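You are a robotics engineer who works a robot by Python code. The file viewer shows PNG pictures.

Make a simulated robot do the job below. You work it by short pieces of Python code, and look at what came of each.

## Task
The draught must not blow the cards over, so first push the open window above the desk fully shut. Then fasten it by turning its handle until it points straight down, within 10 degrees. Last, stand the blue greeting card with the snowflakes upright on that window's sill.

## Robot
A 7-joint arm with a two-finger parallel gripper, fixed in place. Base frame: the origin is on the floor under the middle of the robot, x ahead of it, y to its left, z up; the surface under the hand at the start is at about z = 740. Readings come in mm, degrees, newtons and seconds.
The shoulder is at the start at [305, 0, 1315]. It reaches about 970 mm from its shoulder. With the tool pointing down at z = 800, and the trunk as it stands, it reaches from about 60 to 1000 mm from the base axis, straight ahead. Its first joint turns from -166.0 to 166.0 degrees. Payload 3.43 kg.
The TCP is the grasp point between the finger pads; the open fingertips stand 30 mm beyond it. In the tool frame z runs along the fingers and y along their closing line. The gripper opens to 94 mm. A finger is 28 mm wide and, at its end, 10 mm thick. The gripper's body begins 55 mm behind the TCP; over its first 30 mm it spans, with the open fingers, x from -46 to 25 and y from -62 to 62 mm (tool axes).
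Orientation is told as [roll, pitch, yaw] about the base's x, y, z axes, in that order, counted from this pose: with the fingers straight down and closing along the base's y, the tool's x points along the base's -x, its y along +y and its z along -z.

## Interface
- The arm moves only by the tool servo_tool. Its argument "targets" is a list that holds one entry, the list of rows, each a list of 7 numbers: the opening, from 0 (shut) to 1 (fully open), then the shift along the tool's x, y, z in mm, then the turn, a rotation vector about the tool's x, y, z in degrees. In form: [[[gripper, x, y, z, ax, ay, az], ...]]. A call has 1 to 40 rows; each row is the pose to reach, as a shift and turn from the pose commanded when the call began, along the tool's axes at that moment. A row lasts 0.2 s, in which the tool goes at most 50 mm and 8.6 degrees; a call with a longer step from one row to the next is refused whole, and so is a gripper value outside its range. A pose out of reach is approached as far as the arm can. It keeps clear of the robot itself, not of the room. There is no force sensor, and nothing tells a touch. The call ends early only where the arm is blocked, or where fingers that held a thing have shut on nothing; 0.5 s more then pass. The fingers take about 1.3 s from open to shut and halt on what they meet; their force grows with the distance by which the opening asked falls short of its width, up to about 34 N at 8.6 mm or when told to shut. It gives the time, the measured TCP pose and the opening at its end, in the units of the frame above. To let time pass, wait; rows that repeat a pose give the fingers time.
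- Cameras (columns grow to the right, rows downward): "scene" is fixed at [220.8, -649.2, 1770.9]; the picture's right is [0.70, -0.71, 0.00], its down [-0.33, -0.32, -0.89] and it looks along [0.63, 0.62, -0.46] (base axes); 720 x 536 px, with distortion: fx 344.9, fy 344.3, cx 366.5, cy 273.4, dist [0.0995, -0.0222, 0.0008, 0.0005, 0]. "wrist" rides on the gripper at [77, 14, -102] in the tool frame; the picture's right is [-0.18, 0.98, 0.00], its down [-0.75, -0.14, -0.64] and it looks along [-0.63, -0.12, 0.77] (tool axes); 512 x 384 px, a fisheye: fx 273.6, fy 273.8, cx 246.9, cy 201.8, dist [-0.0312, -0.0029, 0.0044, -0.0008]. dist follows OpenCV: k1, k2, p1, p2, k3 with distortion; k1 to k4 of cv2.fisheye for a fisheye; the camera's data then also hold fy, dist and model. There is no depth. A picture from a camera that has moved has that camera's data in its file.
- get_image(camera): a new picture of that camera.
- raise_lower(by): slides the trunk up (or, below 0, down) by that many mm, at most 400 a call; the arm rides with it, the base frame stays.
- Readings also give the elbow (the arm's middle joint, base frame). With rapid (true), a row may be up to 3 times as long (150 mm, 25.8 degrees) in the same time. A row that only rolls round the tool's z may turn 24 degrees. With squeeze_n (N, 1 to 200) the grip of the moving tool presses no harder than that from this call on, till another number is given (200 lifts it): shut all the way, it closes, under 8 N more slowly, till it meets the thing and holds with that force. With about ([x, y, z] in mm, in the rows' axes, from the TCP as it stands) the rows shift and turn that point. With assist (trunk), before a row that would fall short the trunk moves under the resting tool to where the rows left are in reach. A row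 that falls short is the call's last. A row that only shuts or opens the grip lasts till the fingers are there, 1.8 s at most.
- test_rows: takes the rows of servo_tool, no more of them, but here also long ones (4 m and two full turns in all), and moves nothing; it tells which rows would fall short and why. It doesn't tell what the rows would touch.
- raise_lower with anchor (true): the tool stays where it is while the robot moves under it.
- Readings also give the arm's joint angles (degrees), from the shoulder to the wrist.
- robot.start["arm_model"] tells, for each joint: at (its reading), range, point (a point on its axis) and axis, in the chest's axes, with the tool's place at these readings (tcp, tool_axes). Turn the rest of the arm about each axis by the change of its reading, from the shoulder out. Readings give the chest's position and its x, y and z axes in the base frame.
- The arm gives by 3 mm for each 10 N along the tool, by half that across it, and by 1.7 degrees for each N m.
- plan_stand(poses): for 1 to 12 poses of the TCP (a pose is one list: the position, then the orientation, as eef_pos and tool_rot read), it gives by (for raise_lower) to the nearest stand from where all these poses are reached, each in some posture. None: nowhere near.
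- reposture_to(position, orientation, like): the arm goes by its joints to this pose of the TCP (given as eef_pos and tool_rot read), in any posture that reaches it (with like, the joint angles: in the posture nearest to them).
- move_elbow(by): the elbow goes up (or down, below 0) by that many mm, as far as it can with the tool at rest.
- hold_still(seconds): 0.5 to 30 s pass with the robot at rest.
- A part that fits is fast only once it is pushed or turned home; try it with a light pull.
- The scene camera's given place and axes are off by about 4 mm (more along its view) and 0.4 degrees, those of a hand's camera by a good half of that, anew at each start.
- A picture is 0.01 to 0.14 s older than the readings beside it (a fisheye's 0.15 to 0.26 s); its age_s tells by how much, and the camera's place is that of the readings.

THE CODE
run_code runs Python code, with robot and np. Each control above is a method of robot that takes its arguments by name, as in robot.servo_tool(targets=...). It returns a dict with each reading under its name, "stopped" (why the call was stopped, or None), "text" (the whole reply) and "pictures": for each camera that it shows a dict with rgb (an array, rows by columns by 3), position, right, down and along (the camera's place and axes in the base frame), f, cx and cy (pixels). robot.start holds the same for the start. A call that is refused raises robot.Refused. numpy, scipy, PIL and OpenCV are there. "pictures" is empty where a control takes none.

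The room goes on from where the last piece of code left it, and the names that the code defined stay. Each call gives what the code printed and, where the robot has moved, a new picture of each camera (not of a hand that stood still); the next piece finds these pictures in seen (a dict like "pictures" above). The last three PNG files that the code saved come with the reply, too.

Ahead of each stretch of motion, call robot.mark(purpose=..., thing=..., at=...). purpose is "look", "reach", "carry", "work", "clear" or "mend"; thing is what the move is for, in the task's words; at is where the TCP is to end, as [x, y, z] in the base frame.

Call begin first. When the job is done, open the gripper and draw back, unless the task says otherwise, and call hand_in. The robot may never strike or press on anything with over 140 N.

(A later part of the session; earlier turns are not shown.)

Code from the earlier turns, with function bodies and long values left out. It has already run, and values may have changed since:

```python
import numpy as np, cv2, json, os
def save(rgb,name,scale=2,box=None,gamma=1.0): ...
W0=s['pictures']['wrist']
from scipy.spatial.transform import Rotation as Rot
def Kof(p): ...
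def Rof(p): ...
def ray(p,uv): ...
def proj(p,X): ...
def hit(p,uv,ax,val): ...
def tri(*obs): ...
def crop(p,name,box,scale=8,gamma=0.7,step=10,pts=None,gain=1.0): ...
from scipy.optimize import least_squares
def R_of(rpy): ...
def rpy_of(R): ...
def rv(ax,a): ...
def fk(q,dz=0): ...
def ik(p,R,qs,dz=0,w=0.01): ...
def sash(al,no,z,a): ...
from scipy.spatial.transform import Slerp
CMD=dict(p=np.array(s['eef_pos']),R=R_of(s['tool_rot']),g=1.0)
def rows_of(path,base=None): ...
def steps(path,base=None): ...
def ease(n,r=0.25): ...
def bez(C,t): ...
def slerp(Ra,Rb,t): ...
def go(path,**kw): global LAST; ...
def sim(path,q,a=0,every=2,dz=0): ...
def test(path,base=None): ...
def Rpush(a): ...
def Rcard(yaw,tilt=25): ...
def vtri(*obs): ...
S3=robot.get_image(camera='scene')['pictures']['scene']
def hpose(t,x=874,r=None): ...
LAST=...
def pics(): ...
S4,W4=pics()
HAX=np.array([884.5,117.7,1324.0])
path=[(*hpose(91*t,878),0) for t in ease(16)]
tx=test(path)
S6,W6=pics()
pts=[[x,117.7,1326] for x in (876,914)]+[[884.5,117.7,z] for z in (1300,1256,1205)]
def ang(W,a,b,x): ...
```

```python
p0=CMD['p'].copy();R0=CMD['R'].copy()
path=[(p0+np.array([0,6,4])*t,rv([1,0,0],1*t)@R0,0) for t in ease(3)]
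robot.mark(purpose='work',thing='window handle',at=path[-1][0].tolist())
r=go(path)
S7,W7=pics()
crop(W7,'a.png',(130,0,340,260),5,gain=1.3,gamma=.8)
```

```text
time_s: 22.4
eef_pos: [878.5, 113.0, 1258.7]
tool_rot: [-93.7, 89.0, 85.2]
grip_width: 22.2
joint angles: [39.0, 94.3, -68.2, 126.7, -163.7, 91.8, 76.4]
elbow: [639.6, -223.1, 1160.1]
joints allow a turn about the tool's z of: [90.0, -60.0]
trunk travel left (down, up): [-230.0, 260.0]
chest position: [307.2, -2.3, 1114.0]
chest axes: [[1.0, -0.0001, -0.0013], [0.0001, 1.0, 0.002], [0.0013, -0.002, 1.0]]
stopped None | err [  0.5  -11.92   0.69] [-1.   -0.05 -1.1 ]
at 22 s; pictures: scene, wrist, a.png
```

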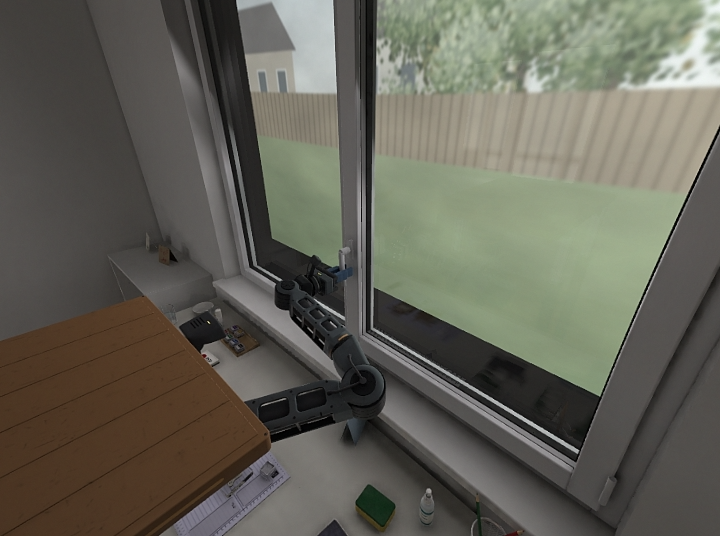

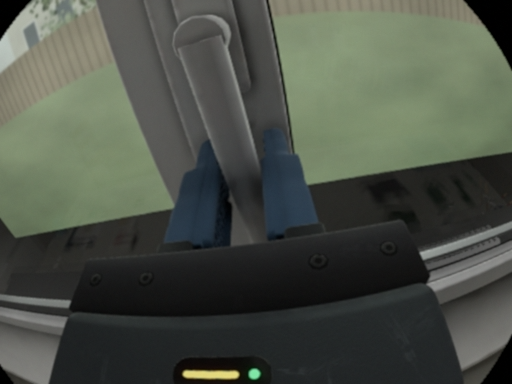

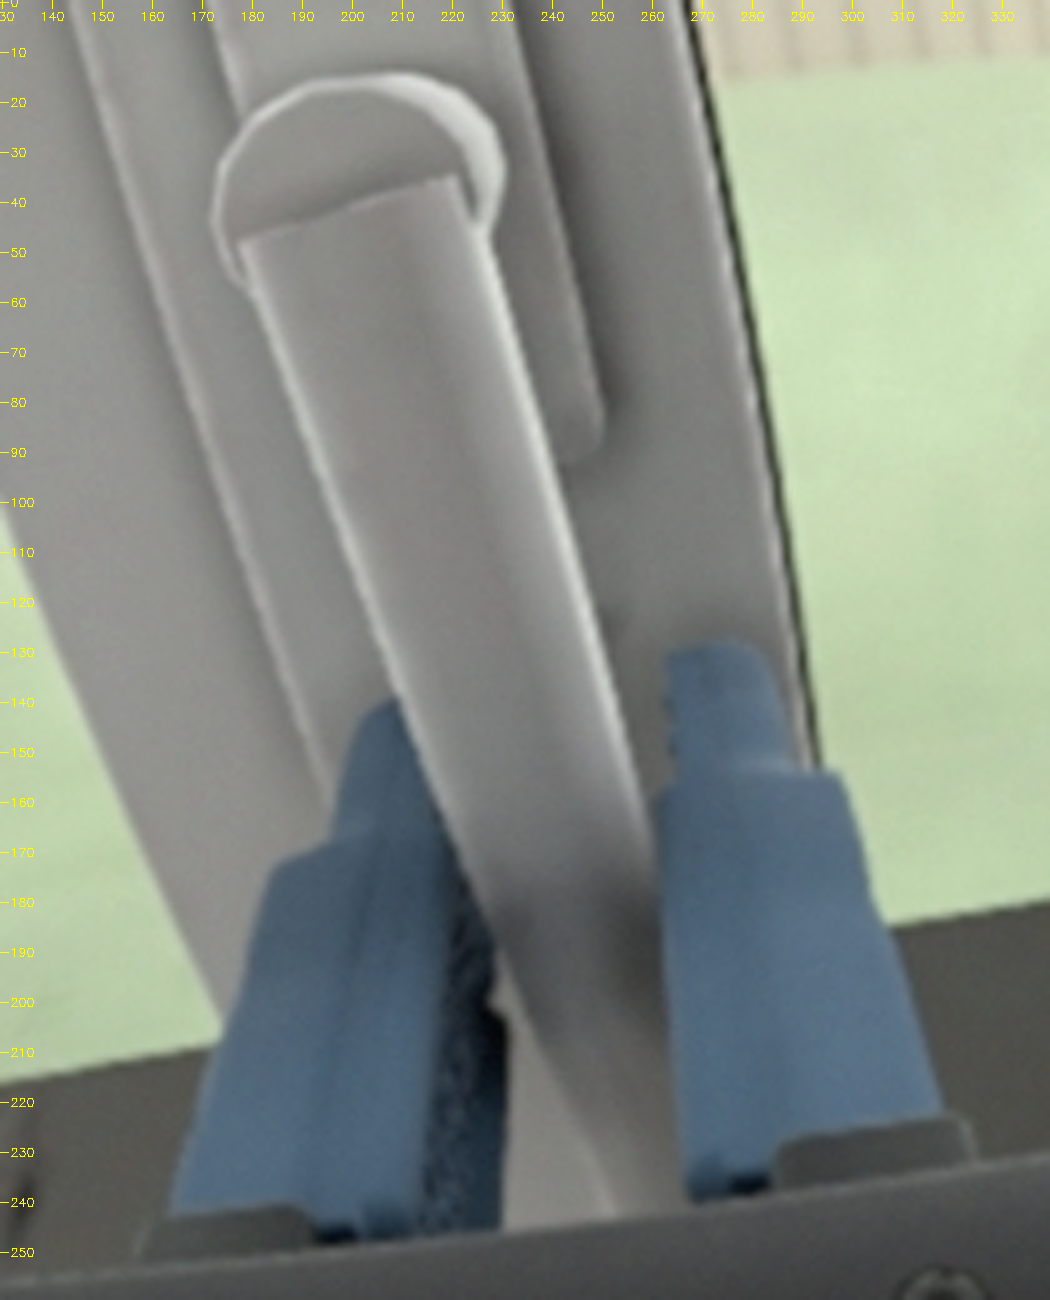

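```python
print('lever L',ang(W7,(184,70),(225.5,180),884.5));print('lever L2',ang(W7,(184,70),(252.5,241),884.5))
print('lever R',ang(W7,(229,53),(260,167),884.5))
print('stile L',ang(W7,(144.5,0),(195.5,161),923));print('stile R',ang(W7,(266.5,0),(289.5,128),923))
crop(S3,'a.png',(330,390,380,455),16,gain=1.5,step=5)
crop(W0,'b.png',(150,115,210,160),16,gain=1.5,step=5)
# desk's back edge, sill's front edge in the scene picture
print([hit(S3,uv,2,742) for uv in [(322,381),(368,421),(420,466),(475,513)]])
print([hit(W0,uv,2,742) for uv in [(218,140.5),(279,130.5),(355,121)]])
print([hit(S3,uv,2,893) for uv in [(320,363),(400,425.5),(460,477),(534,535)]])
```

```text
lever L (np.float64(-3.32), array([ 884.5 ,  125.5 , 1320.24]), array([ 884.5 ,  122.26, 1264.45]))
lever L2 (np.float64(-4.34), array([ 884.5 ,  125.5 , 1320.24]), array([ 884.5 ,  117.82, 1219.02]))
lever R (np.float64(-2.05), array([ 884.5 ,  106.71, 1322.52]), array([ 884.5 ,  104.77, 1268.18]))
stile L (np.float64(0.38), array([ 923.  ,  144.85, 1360.44]), array([ 923.  ,  145.54, 1256.97]))
stile R (np.float64(0.07), array([ 923.  ,   84.97, 1342.65]), array([ 923.  ,   85.07, 1267.03]))
[array([840.27, 209.41, 742.  ]), array([834.77, -53.66, 742.  ]), array([ 832.69, -278.59,  742.  ]), array([ 833.77, -459.39,  742.  ])]
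[array([836.88,  77.46, 742.  ]), array([836.89, 291.89, 742.  ]), array([834.9 , 567.33, 742.  ])]
[array([799.97, 157.95, 893.  ]), array([ 800.15, -218.97,  893.  ]), array([ 792.16, -420.79,  893.  ]), array([ 796.71, -597.14,  893.  ])]
at 22 s; pictures: a.png, b.png
```

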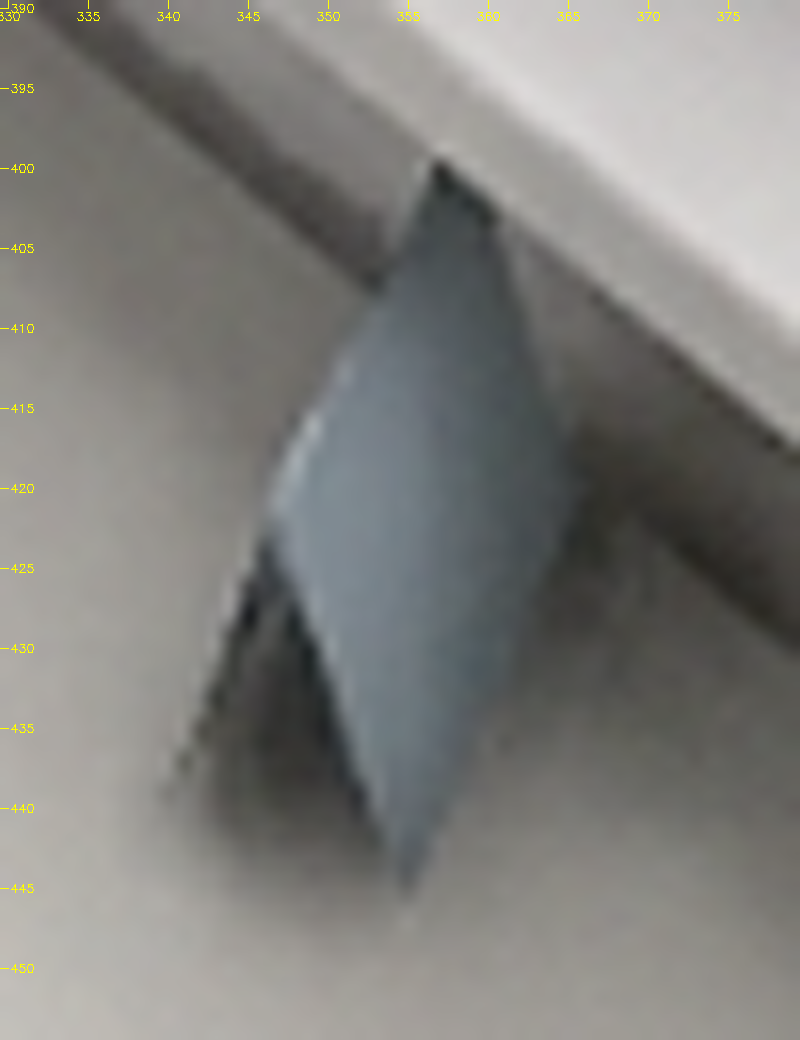

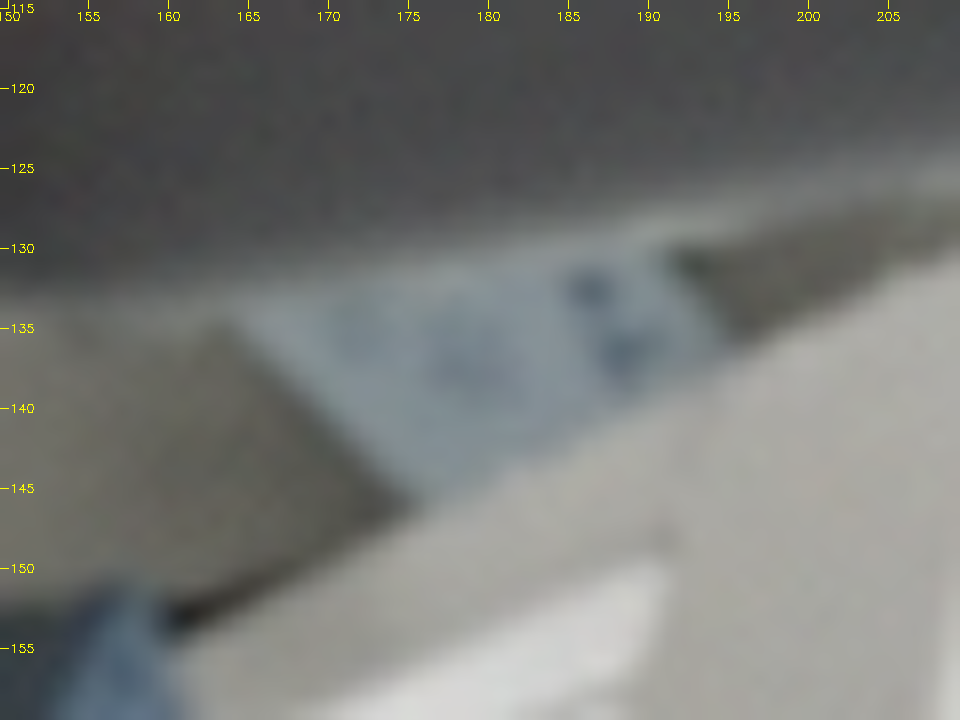

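```python
def tent(v):
    x,y,yaw,L,w,h,z0=v;R=rv([0,0,1],yaw);c=np.array([x,y,z0])
    return {k:c+R@np.array(p) for k,p in dict(rn=(-L/2,0,h),rf=(L/2,0,h),ln=(-L/2,w/2,0),lf=(L/2,w/2,0),bn=(-L/2,-w/2,0),bf=(L/2,-w/2,0)).items()}
def lined(p,a,b,uv):
    o,d=ray(p,uv);n=np.cross(a-o,b-o);return p['f']*(n@d)/np.linalg.norm(n)
PO=[(S3,'rn',(346.2,421.5)),(S3,'ln',(339.7,439.5)),(S3,'bn',(355,446)),(S3,'bf',(365.7,421.5))]
LO=[(S3,'rn','rf',(353.3,407.5)),(S3,'rf','bf',(361,405)),(W0,'rn','rf',(164,134.5)),(W0,'rn','rf',(174.5,145)),(W0,'ln','lf',(191,130.5)),(W0,'ln','lf',(195,135.5))]
def fit(PO,LO,v0,zw=0.3):
    def f(v):
        T=tent(v);return np.r_[np.concatenate([proj(p,T[k])[0]-uv for p,k,uv in PO]),[lined(p,T[a],T[b],uv) for p,a,b,uv in LO],zw*(v[6]-v0[6])]
    r=least_squares(f,v0);return r.x,r.fun
v,res=fit(PO,LO,[774,-40,24,98,56,90,740]);print(v,res.round(1));print(tent(v))
TILT=35;Rc=Rcard(v[2],TILT)
pc=np.array([v[0],v[1],v[6]+v[5]+4])-rv([0,0,1],v[2])@[6,0,0]
ppre=pc-85*Rc[:,2];print(pc,ppre)
qn=np.array(LAST['joint angles'])
Rd=hpose(90)[1];pr=np.array([826,114,1258.])
qa,e=ik(pr,Rd,qn,-200);print(qa,e)
for q2 in (70,85,100):
    qb,e=ik(ppre,Rc,np.array([70,q2,-75-(q2-70)*.6,138,-110,90-(q2-70),45.]),-200,w=.1);print(qb,e,fk(qb,-200)[2][3])
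qb,e=ik(ppre,Rc,np.array([70,85,-84,138,-110,75,45.]),-200)
pp=[(*fk(qa+(qb-qa)*t,-200)[:2],.5) for t in np.linspace(0,1,12)]
sim(pp,qn,every=1,dz=-200);print([(p+30*R[:,2]).round() for p,R,g in pp])
print(test(pp+[(pc,Rc,.5)]))
```

```text
[772.95 -42.47  23.86  98.85  57.6  101.42 740.33] [ 0.3 -0.6 -0.5  0.7  0.3 -0.1  0.3 -0.1  0.1 -0.4  0.7  0.1 -0.5 -0.2  0.1]
{'rn': array([727.75, -62.46, 841.75]), 'rf': array([818.15, -22.47, 841.75]), 'ln': array([716.1 , -36.12, 740.33]), 'lf': array([806.5 ,   3.87, 740.33]), 'bn': array([739.41, -88.8 , 740.33]), 'bf': array([829.8 , -48.81, 740.33])}
[767.47 -44.89 845.75] [722.88 -64.62 915.37]
[  40.61   94.86  -66.4   135.2  -161.19   97.72   77.11] 0.00026671641455856864
[  82.73   65.74  -83.76  140.82 -118.56   81.72   28.4 ] 0.09715404458385474 [ 390.59 -360.99  954.25]
[  83.39   79.89  -91.23  140.82 -117.18   67.94   35.9 ] 0.07248849038756916 [ 389.84 -389.16 1044.33]
[  82.28   93.51  -98.19  140.81 -117.75   54.59   43.77] 0.05660372540198289 [ 397.8  -393.44 1135.03]
0 [ 826.  114. 1258.] [  41.   95.  -66.  135. -161.   98.   77.] e 0.0 elbow [ 632. -233. 1166.] gap 287
1 [ 835.   93. 1221.] [  44.   93.  -69.  136. -157.   95.   73.] e 0.0 elbow [ 617. -255. 1154.] gap 302
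2 [ 840.   71. 1184.] [  48.   92.  -71.  136. -153.   92.   69.] e 0.0 elbow [ 600. -276. 1143.] gap 319
3 [ 840.   49. 1147.] [  52.   91.  -73.  137. -149.   90.   66.] e 0.0 elbow [ 582. -295. 1131.] gap 337
4 [ 837.   27. 1111.] [  56.   89.  -75.  137. -145.   87.   62.] e 0.0 elbow [ 562. -313. 1120.] gap 357
5 [ 829.    7. 1076.] [  60.   88.  -77.  138. -141.   84.   58.] e 0.0 elbow [ 540. -330. 1108.] gap 379
6 [ 817.  -11. 1043.] [  64.   86.  -80.  138. -137.   82.   54.] e 0.0 elbow [ 517. -344. 1097.] gap 402
7 [ 802.  -27. 1012.] [  68.   85.  -82.  139. -133.   79.   50.] e 0.0 elbow [ 493. -357. 1085.] gap 426
8 [785. -41. 983.] [  72.   83.  -84.  139. -129.   77.   47.] e 0.0 elbow [ 468. -368. 1073.] gap 451
9 [765. -52. 958.] [  76.   82.  -86.  140. -125.   74.   43.] e 0.0 elbow [ 443. -377. 1061.] gap 476
10 [744. -60. 935.] [  79.   80.  -89.  140. -121.   71.   39.] e 0.0 elbow [ 416. -383. 1049.] gap 503
11 [723. -65. 915.] [  83.   79.  -91.  141. -117.   69.   35.] e 0.0 elbow [ 389. -388. 1037.] gap 530
[array([ 856.,  114., 1258.]), array([ 865.,   93., 1218.]), array([ 869.,   71., 1178.]), array([ 869.,   49., 1138.]), array([ 864.,   27., 1099.]), array([ 855.,    7., 1062.]), array([ 842.,  -11., 1026.]), array([825., -26., 993.]), array([806., -39., 962.]), array([784., -48., 935.]), array([762., -54., 911.]), array([739., -58., 891.])]
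every row is in reach
at 22 s; pictures: scene, wrist
```

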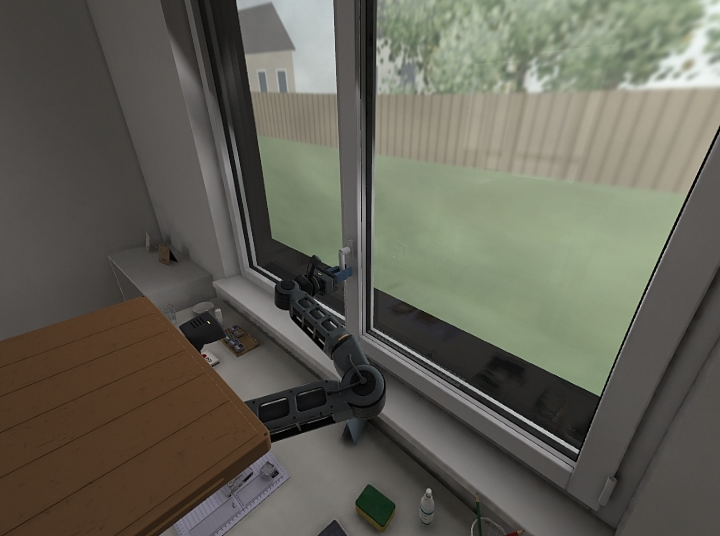

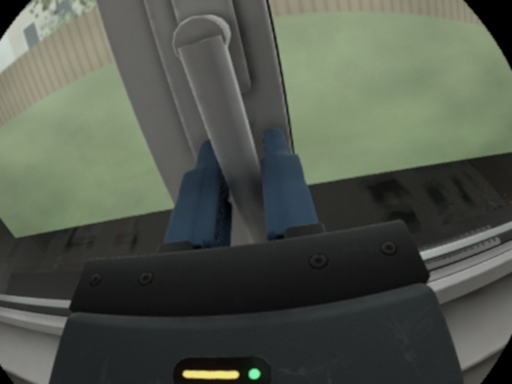

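```python
def resample(poses,n,r=.25,smooth=0,wrot=4.0,tt=None):
    P=np.array([p for p,R in poses]);Rs=Rot.from_matrix([R for p,R in poses])
    d=np.r_[0,np.cumsum(np.hypot(np.linalg.norm(np.diff(P,axis=0),axis=1),wrot*np.degrees((Rs[:-1].inv()*Rs[1:]).magnitude()))+1e-6)]
    ss=np.minimum((ease(n,r) if tt is None else tt)*d[-1],d[-1]);sl=Slerp(d,Rs)
    return [(np.array([np.interp(x,d,P[:,k]) for k in range(3)]),sl(x).as_matrix()) for x in ss]
p0=CMD['p'].copy();R0=CMD['R'].copy();p1=p0+[0,-10,0]
rel=[(p0+[0,-5,0],slerp(R0,Rd,.5),0),(p1,Rd,0),(p1,Rd,.55)]
pr=np.array([812,115,1250.]);qa,e=ik(pr,Rd,qn,-200)
main=[fk(qa+(qb-qa)*t,-200)[:2] for t in np.linspace(0.09,1,60)]
lead=[(bez([p1,p1+[-55,0,0],pr+[-2,3,8],main[0][0]],t),slerp(Rd,main[0][1],t**3)) for t in np.linspace(0,1,20)[:-1]]
path=rel+[(p,R,.55) for p,R in resample(lead+main,20,.3)]
print(steps(path),[(p+30*R[:,2]).round() for p,R,g in path[2:12]]);tx=test(path);print(tx)
if tx.startswith('every'):
    robot.mark(purpose='clear',thing='window handle',at=p1.tolist())
    r=go(path[:3])
    if r['stopped'] is None and r['grip_width']>40:
        robot.mark(purpose='reach',thing='blue greeting card with the snowflakes',at=ppre.tolist())
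        r=go(path[3:])
```

```text
(23, np.float64(29.77528473745138), np.float64(4.881174919768618)) [array([ 908.,  115., 1258.]), array([ 903.,  115., 1258.]), array([ 890.,  115., 1258.]), array([ 869.,  115., 1257.]), array([ 849.,  110., 1244.]), array([ 851.,   98., 1218.]), array([ 855.,   83., 1191.]), array([ 858.,   68., 1165.]), array([ 858.,   53., 1138.]), array([ 857.,   38., 1111.])]
every row is in reach
time_s: 23.7
eef_pos: [878.3, 114.7, 1257.3]
tool_rot: [10.7, 89.9, -169.4]
grip_width: 51.8
joint angles: [39.6, 94.3, -68.2, 127.1, -163.1, 90.6, 75.5]
elbow: [635.6, -225.4, 1158.2]
joints allow a turn about the tool's z of: [100.0, -60.0]
trunk travel left (down, up): [-230.0, 260.0]
chest position: [306.4, 0.8, 1113.6]
chest axes: [[1.0, 0.0001, -0.0016], [-0.0001, 1.0, 0.0], [0.0016, 0.0, 1.0]]
stopped None | err [ 0.3  -0.22 -0.71] [-0.02  0.1  -0.1 ]
time_s: 28.6
eef_pos: [724.9, -65.3, 915.5]
tool_rot: [0.0, 35.1, -156.1]
grip_width: 51.8
joint angles: [82.9, 86.7, -94.5, 140.9, -117.4, 61.4, 40.0]
elbow: [392.5, -392.6, 1091.7]
joints allow a turn about the tool's z of: [160.0, -100.0]
trunk travel left (down, up): [-230.0, 260.0]
chest position: [306.7, -1.1, 1114.3]
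chest axes: [[1.0, 0.0, -0.0013], [0.0, 1.0, 0.0005], [0.0013, -0.0005, 1.0]]
stopped None | err [ 2.02 -0.68  0.13] [ 0.04 -0.09  0.04]
at 29 s; pictures: scene, wrist
```

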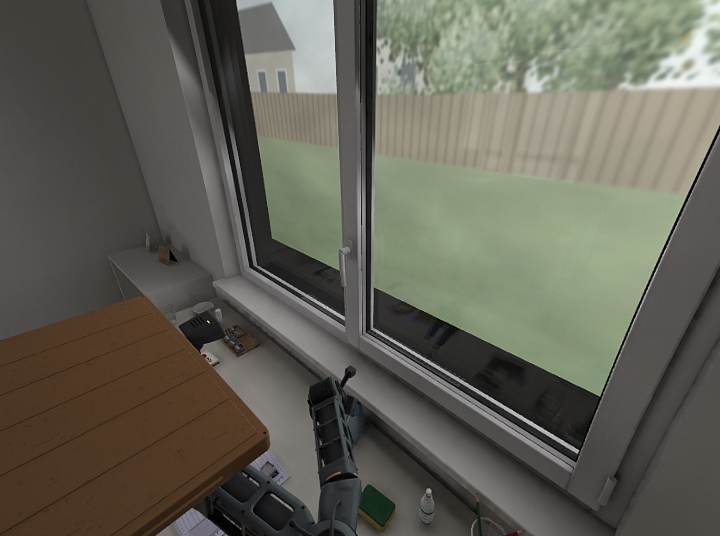

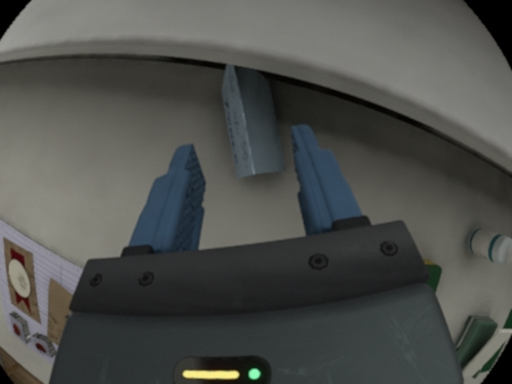

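```python
S8,W8=pics();print(W8['position'])
T=tent(v)
crop(W8,'a.png',(195,30,315,195),7,gain=1.5,gamma=.9,pts=proj(W8,list(T.values())+[[798,y,893] for y in (-60,-40,-20,0)]))
pts=[HAX+[0,0,1]+rv([1,0,0],a)@[0,-121,0] for a in (80,85,90,95)]+[HAX+[0,0,1]]
crop(S8,'b.png',(320,230,370,300),14,gain=1.3,gamma=1,pts=proj(S8,pts))
crop(W8,'c.png',(0,0,512,384),3,gain=1.5,step=20)
```

```text
[ 734.5  -75.  1043.5]
at 29 s; pictures: a.png, b.png, c.png
```

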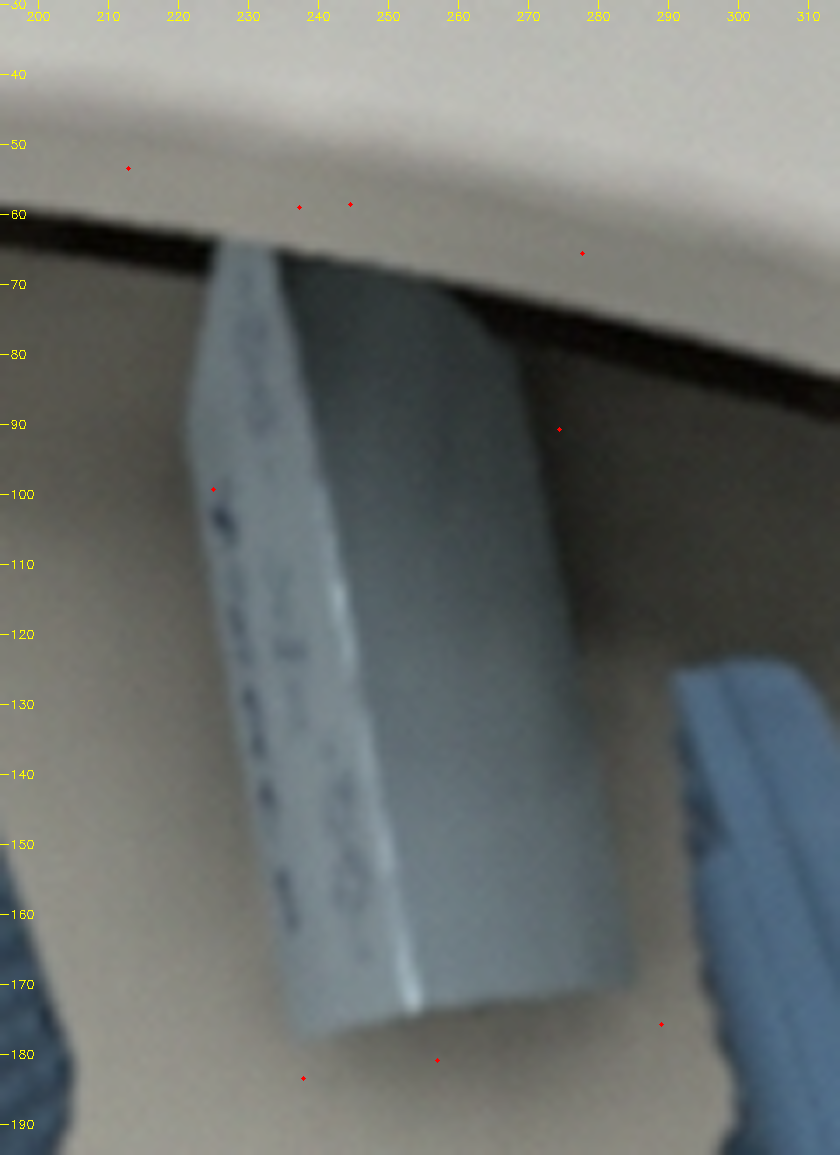

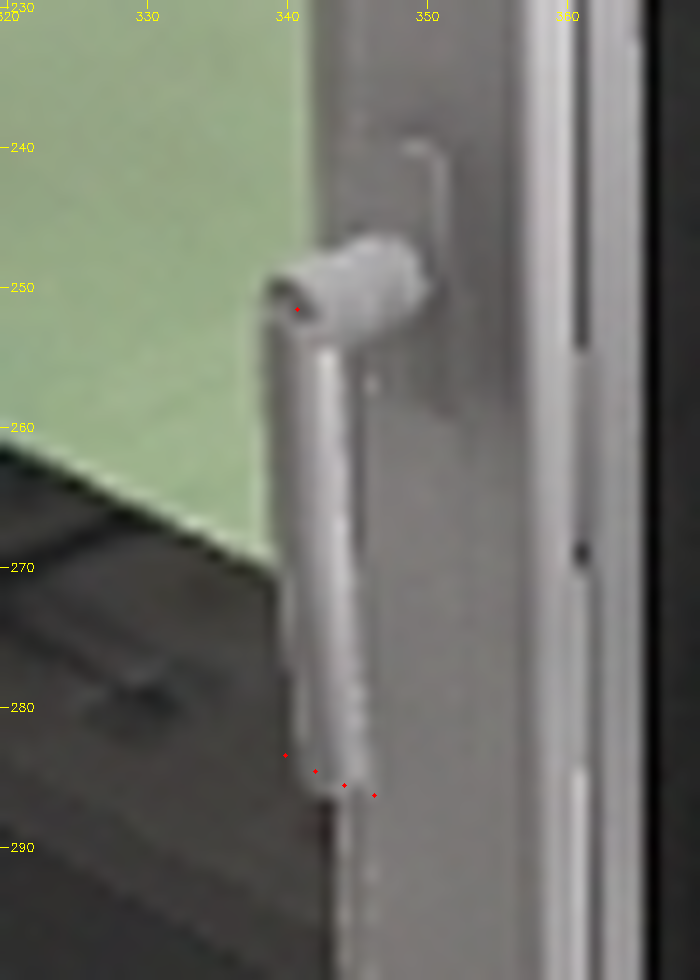

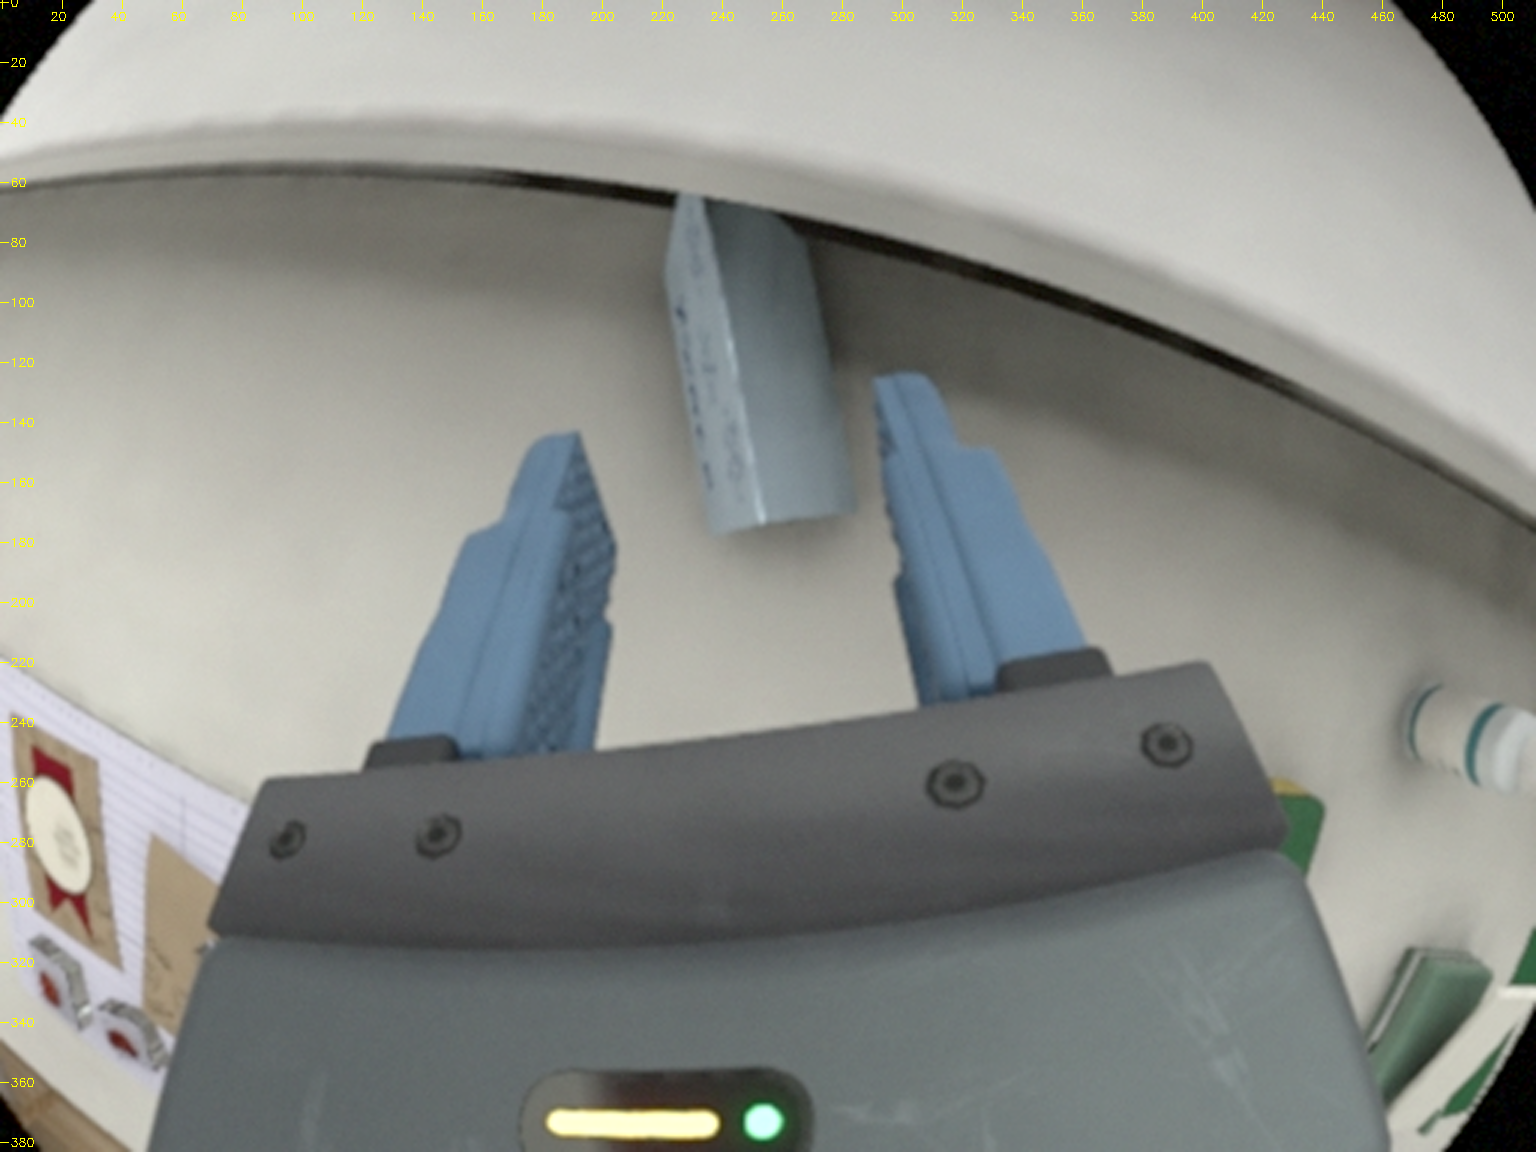

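```python
def adj(p,e):
    R=Rot.from_rotvec(np.radians(e[3:6])).as_matrix();q=dict(p);q['position']=p['position']+e[:3]
    for k in ('right','down','along'): q[k]=R@p[k]
    return q
PW=[('rn',(253.5,174)),('ln',(236.5,177.5)),('bn',(285.5,170)),('lf',(221,91)),('bf',(268,79.5))]
LW=[('rn','rf',(234,65)),('rn','rf',(243,115)),('rf','lf',(225.5,64)),('rf','bf',(258,70))]
def f(x):
    T=tent(x[:7]);S=adj(S3,x[7:13]);W=adj(W8,x[13:19]);Wz=adj(W0,x[19:25])
    r=[proj(S,T[k])[0]-uv for p,k,uv in PO]+[proj(W,T[k])[0]-uv for k,uv in PW]
    r+=[[lined(S if p is S3 else Wz,T[a],T[b],uv) for p,a,b,uv in LO],[lined(W,T[a],T[b],uv) for a,b,uv in LW]]
    r+=[(proj(S,[884.5,-3,1325.5])[0]-(368,263))*.7]
    return np.r_[np.concatenate(r)/.6,(x[6]-740)/3,x[7:10]/4,x[10:13]/.35,x[13:16]/2.5,x[16:19]/.25,x[19:22]/2.5,x[22:25]/.25]
r_=least_squares(f,np.r_[v,np.zeros(18)]);x=r_.x;print(x[:7],x[7:13],x[13:19],x[19:],np.abs(r_.fun).max())
v2=x[:7];SC=adj(S3,x[7:13]);WC=adj(W8,x[13:19]);print(tent(v2))
def ytri(*obs):
    A=[];b=[]
    for p,uv in obs:
        o,d=ray(p,uv);n=np.array([-d[2],d[0]]);n/=np.linalg.norm(n);A.append(n);b.append(n@o[[0,2]])
    x=np.linalg.lstsq(np.array(A),np.array(b),rcond=None)[0];return x,np.array(A)@x-b
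print('sill lower edge',ytri((SC,(357,399.3)),(SC,(379,417.3)),(WC,(234,65)),(WC,(310,82)),(WC,(100,54))))
print('sill top edge',ytri((SC,(357,393)),(SC,(379,409.8)),(WC,(234,49)),(WC,(310,65)),(WC,(100,39))))
for z in (880,890,900):print(z,hit(SC,(379,409.8),2,z),hit(WC,(234,49),2,z),hit(adj(W0,x[19:]),(279,140.5),2,z))
print('sill end',tri((adj(S4,x[7:13]),(211.5,281)),(adj(W0,x[19:]),(478.5,122))),tri((adj(S4,x[7:13]),(240.5,274)),(adj(W0,x[19:]),(468,156))))
print('frame foot',[hit(SC,uv,0,943) for uv in [(590,510),(615,528),(320,326.5),(346,343)]],[hit(SC,uv,0,923) for uv in [(347,342),(596.5,510.5)]])
```

```text
[778.01 -38.48  25.02 104.71  55.48 102.97 740.72] [ 0.96  0.52 -0.9   0.04 -0.21  0.12] [-1.04 -1.15 -2.1  -0.17  0.28 -0.07] [-0.07  0.16 -0.3   0.01  0.   -0.02] 2.358034514506547
{'rn': array([730.57, -60.62, 843.7 ]), 'rf': array([825.45, -16.33, 843.7 ]), 'ln': array([718.84, -35.48, 740.72]), 'lf': array([813.72,   8.81, 740.72]), 'bn': array([742.3 , -85.76, 740.72]), 'bf': array([837.18, -41.47, 740.72])}
sill lower edge (array([801.23, 862.55]), array([-0.22,  0.25, -0.25, -0.56,  0.78]))
sill top edge (array([801.  , 892.96]), array([ 0.7 , -0.68,  0.44,  0.09, -0.55]))
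880 [ 810.38 -126.22  880.  ] [806.37 -30.72 880.  ] [803.13 282.18 880.  ]
890 [ 803.77 -132.09  890.  ] [801.85 -33.53 890.  ] [797.9  281.81 890.  ]
900 [ 797.15 -137.96  900.  ] [797.34 -36.35 900.  ] [792.67 281.45 900.  ]
sill end (array([ 784.4, 1018.7,  913.1]), [array([-0.9,  0.5]), array([-0.1,  1.3])]) (array([ 940.3, 1024.7,  893.5]), [array([-0.6,  0.5]), array([0. , 1.1])])
frame foot [array([ 943.  , -663.06,  897.73]), array([ 943.  , -710.49,  895.75]), array([943.  , 337.55, 894.17]), array([943.  , 173.62, 898.28])] [array([923.  , 144.87, 930.55]), array([ 923.  , -672.36,  933.05])]
at 29 s; pictures: none, as the robot has not moved
```

```python
YAW=25.0;u=rv([0,0,1],YAW)@[1,0,0];n_=rv([0,0,1],YAW)@[0,1,0]
pm=np.array(LAST['eef_pos'])
print('ridge lateral rel. hand',[(hit(W8,uv,2,843)-pm)@n_ for uv in [(253.5,174),(243,115),(234,65)]],'fit',(np.r_[v2[:2],0]-CMD['p'])@n_)
print('tips lateral',[(hit(W8,uv,2,pm[2]-30*.819+13*.574)-pm)@n_ for uv in [(192.5,143),(290.5,125.5)]])
Rc=Rcard(YAW,TILT);pc=np.array([v2[0],v2[1],844.5])-11*u
p0=CMD['p'].copy();R0=CMD['R'].copy()
path=[(bez([p0,pc-45*Rc[:,2],pc],t),slerp(R0,Rc,t),.55-.15*min(1,1.5*t)) for t in ease(8,.4)]
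print(pc,steps(path));tx=test(path);print(tx)
if tx.startswith('every'):
    robot.mark(purpose='reach',thing='blue greeting card with the snowflakes',at=pc.tolist())
    r=go(path,squeeze_n=4)
    S9,W9=pics()
    crop(W9,'a.png',(130,0,370,260),4,gain=1.5,gamma=.9,step=20,pts=proj(W9,list(tent(v2).values())))
```

```text
ridge lateral rel. hand [np.float64(2.864052404821748), np.float64(2.866748023608258), np.float64(2.6916890425086044)] fit 0.39461384828723006
tips lateral [np.float64(28.805334939289935), np.float64(-25.54271638172982)]
[768.04 -43.12 844.5 ] (8, np.float64(15.285722472475147), np.float64(0.19880032331221123))
every row is in reach
time_s: 30.6
eef_pos: [769.5, -44.7, 844.2]
tool_rot: [-0.4, 34.7, -155.3]
grip_width: 36.9
joint angles: [75.7, 80.1, -102.1, 132.0, -126.4, 59.1, 39.2]
elbow: [438.8, -374.9, 1039.2]
joints allow a turn about the tool's z of: [180.0, -150.0]
trunk travel left (down, up): [-230.0, 260.0]
chest position: [306.8, -1.0, 1113.9]
chest axes: [[1.0, 0.0, -0.0014], [0.0, 1.0, 0.0005], [0.0014, -0.0005, 1.0]]
stopped None | err [ 1.46 -1.58 -0.3 ] [ 0.17  0.41 -0.07]
at 31 s; pictures: scene, wrist, a.png
```

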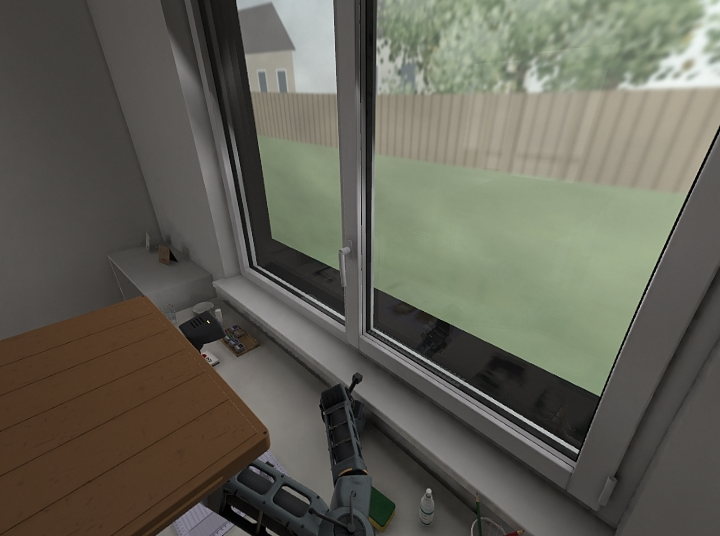

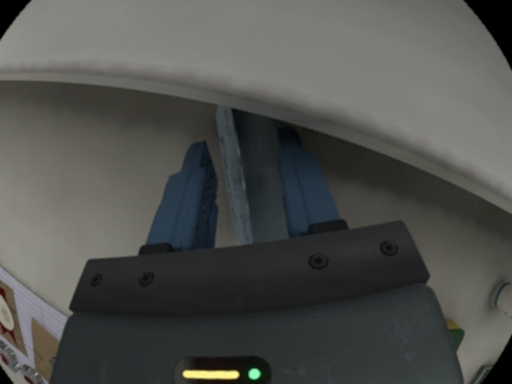

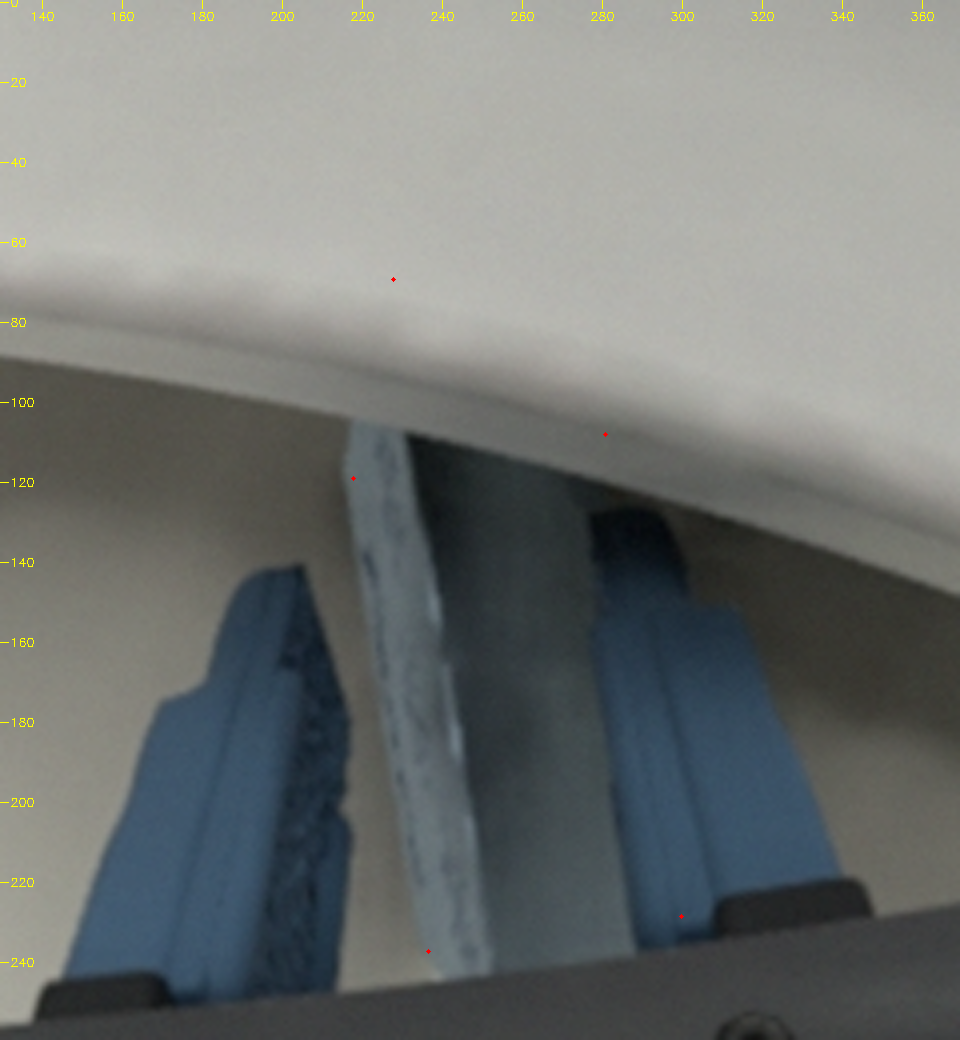

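```python
r=go([(CMD['p'],CMD['R'],0.13)],squeeze_n=4)
S10,W10=pics()
crop(W10,'a.png',(130,60,370,260),5,gain=1.8,gamma=.9,step=20,pts=proj(W10,list(tent(v2).values())))
```

```text
time_s: 32.6
eef_pos: [769.8, -42.1, 846.1]
tool_rot: [-0.2, 35.2, -155.2]
grip_width: 16.2
joint angles: [75.8, 80.0, -102.1, 132.2, -126.8, 59.1, 39.3]
elbow: [440.1, -372.3, 1037.6]
joints allow a turn about the tool's z of: [180.0, -150.0]
trunk travel left (down, up): [-230.0, 260.0]
chest position: [306.7, -1.0, 1113.9]
chest axes: [[1.0, 0.0, -0.0014], [0.0, 1.0, 0.0004], [0.0014, -0.0004, 1.0]]
stopped None | err [1.76 1.02 1.6 ] [ 0.23 -0.11 -0.08]
at 33 s; pictures: scene, wrist, a.png
```

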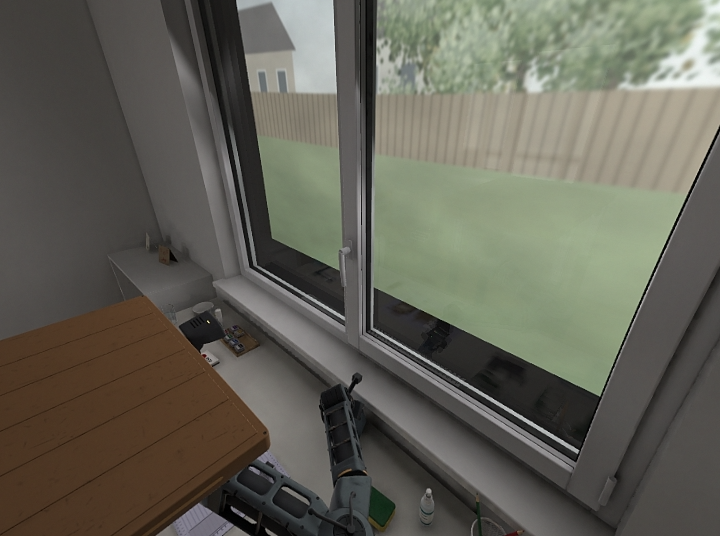

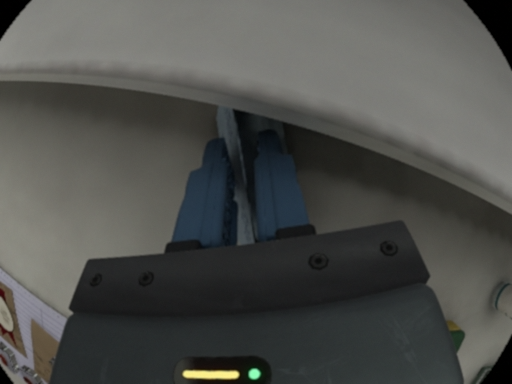

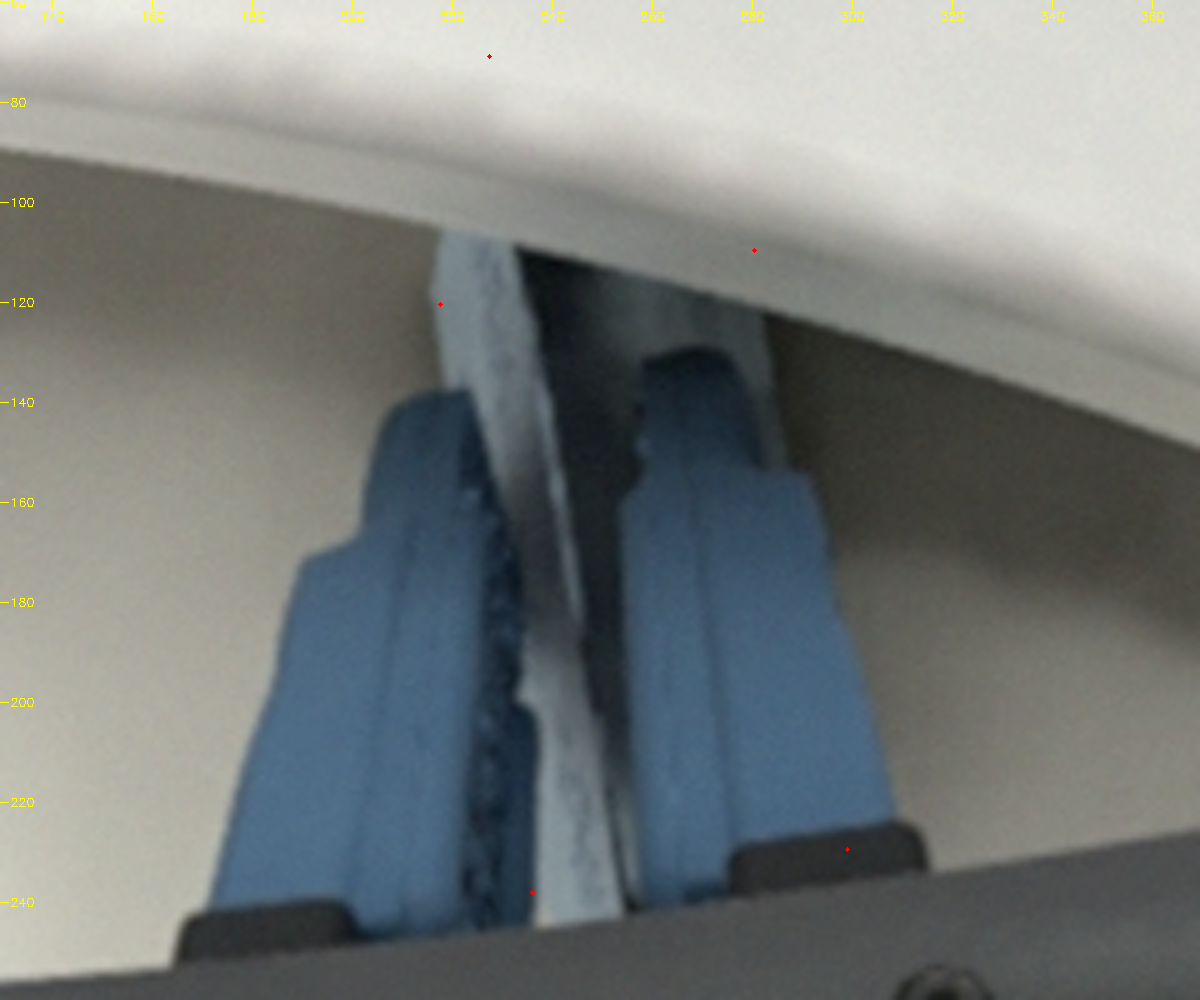

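```python
PG=CMD['p'].copy();RGc=CMD['R'].copy()
CT={k:RGc.T@(p-PG) for k,p in tent(v2).items()}   # card corners in the tool frame
def card_at(p,R): return np.array([p+R@c for c in CT.values()])
pout=PG+[-66,-12,22]
ps=np.array([858,-110,PG[2]+893-740.5]);Rs=Rcard(90,TILT)
path=[(p,R,.13) for p,R in resample([(bez([PG,PG+[-4,0,10],PG+[-55,-10,4],pout],t),RGc) for t in np.linspace(0,1,40)],7,.4)]
print(steps(path),[card_at(p,R)[1].round() for p,R,g in path])
ph=ps+[0,0,14]
sm=lambda t:(lambda x:x*x*(3-2*x))(np.clip(t,0,1))
C=[pout,pout+[-10,-5,110],[715,-80,1075],[858,-110,1075],ph]
carry=[(p,R,.13) for p,R in resample([(bez(C,t),slerp(RGc,Rs,sm(t/.85))) for t in np.linspace(0,1,80)],22,.3)]
for p,R,g in carry: c=card_at(p,R);print(p.round(),'card max x',c[:,0].max().round(),'base z',c[:,2].min().round())
sim(path+carry,LAST['joint angles'],every=4,dz=-200)
tx=test(path+carry+[(ps,Rs,.13),(ps+[0,-30,80],Rs,.4)]);print(tx)
if tx.startswith('every'):
    robot.mark(purpose='carry',thing='blue greeting card with the snowflakes',at=ps.tolist())
    r=go(path)
    S11,W11=pics()
    crop(W11,'a.png',(130,40,370,260),5,gain=1.8,gamma=.9,step=20,pts=proj(W10,list(tent(v2).values())))
```

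```text
(7, np.float64(14.460875582112998), np.float64(6.841646531099334e-15)) [array([823., -17., 846.]), array([812., -18., 849.]), array([799., -21., 851.]), array([784., -24., 853.]), array([771., -26., 857.]), array([762., -28., 863.]), array([759., -28., 866.])]
[702. -55. 869.] card max x 771.0 base z 766.0
[701. -56. 878.] card max x 770.0 base z 774.0
[700. -57. 892.] card max x 770.0 base z 788.0
[700. -58. 909.] card max x 769.0 base z 805.0
[701. -60. 928.] card max x 770.0 base z 825.0
[704. -62. 947.] card max x 772.0 base z 844.0
[708. -65. 965.] card max x 775.0 base z 861.0
[713. -68. 981.] card max x 779.0 base z 877.0
[720. -71. 995.] card max x 783.0 base z 891.0
[ 727.  -74. 1008.] card max x 788.0 base z 904.0
[ 736.  -77. 1019.] card max x 794.0 base z 915.0
[ 746.  -81. 1028.] card max x 800.0 base z 924.0
[ 757.  -84. 1036.] card max x 807.0 base z 932.0
[ 770.  -88. 1043.] card max x 815.0 base z 939.0
[ 784.  -92. 1048.] card max x 824.0 base z 944.0
[ 799.  -96. 1050.] card max x 835.0 base z 946.0
[ 816. -100. 1050.] card max x 848.0 base z 946.0
[ 834. -105. 1045.] card max x 862.0 base z 941.0
[ 849. -108. 1034.] card max x 877.0 base z 931.0
[ 856. -110. 1023.] card max x 884.0 base z 919.0
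[ 858. -110. 1014.] card max x 886.0 base z 910.0
[ 858. -110. 1011.] card max x 886.0 base z 907.0
0 [765. -43. 847.] [  76.   80. -102.  133. -127.   59.   39.] e 0.0 elbow [ 437. -375. 1039.] gap 482
4 [714. -53. 858.] [  83.   81. -103.  141. -128.   60.   40.] e 0.0 elbow [ 391. -389. 1046.] gap 528
8 [701. -56. 878.] [  85.   83. -101.  143. -125.   61.   40.] e 0.0 elbow [ 381. -394. 1062.] gap 538
12 [704. -62. 947.] [  86.   91.  -91.  142. -105.   56.   26.] e 0.0 elbow [ 371. -399. 1124.] gap 548
16 [ 727.  -74. 1008.] [ 84.  92. -81. 130. -79.  61.  -7.] e 0.0 elbow [ 382. -397. 1135.] gap 537
20 [ 770.  -88. 1043.] [ 76.  90. -76. 113. -64.  75. -36.] e 0.0 elbow [ 438. -382. 1125.] gap 481
24 [ 834. -105. 1045.] [ 65.  89. -75.  93. -60.  87. -58.] e 0.0 elbow [ 510. -349. 1120.] gap 409
28 [ 858. -110. 1011.] [ 63.  87. -77.  88. -62.  87. -62.] e 0.0 elbow [ 525. -340. 1103.] gap 394
every row is in reach
time_s: 34.4
eef_pos: [706.0, -54.3, 865.9]
tool_rot: [-0.3, 35.2, -155.3]
grip_width: 16.2
joint angles: [84.4, 81.7, -102.0, 142.7, -126.3, 61.1, 40.3]
elbow: [381.9, -395.0, 1048.4]
joints allow a turn about the tool's z of: [170.0, -130.0]
trunk travel left (down, up): [-230.0, 260.0]
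chest position: [306.7, -1.1, 1113.9]
chest axes: [[1.0, 0.0, -0.0013], [0.0, 1.0, 0.0005], [0.0013, -0.0005, 1.0]]
stopped None | err [ 3.96  0.82 -0.6 ] [ 0.31 -0.08 -0.13]
at 34 s; pictures: scene, wrist, a.png
```

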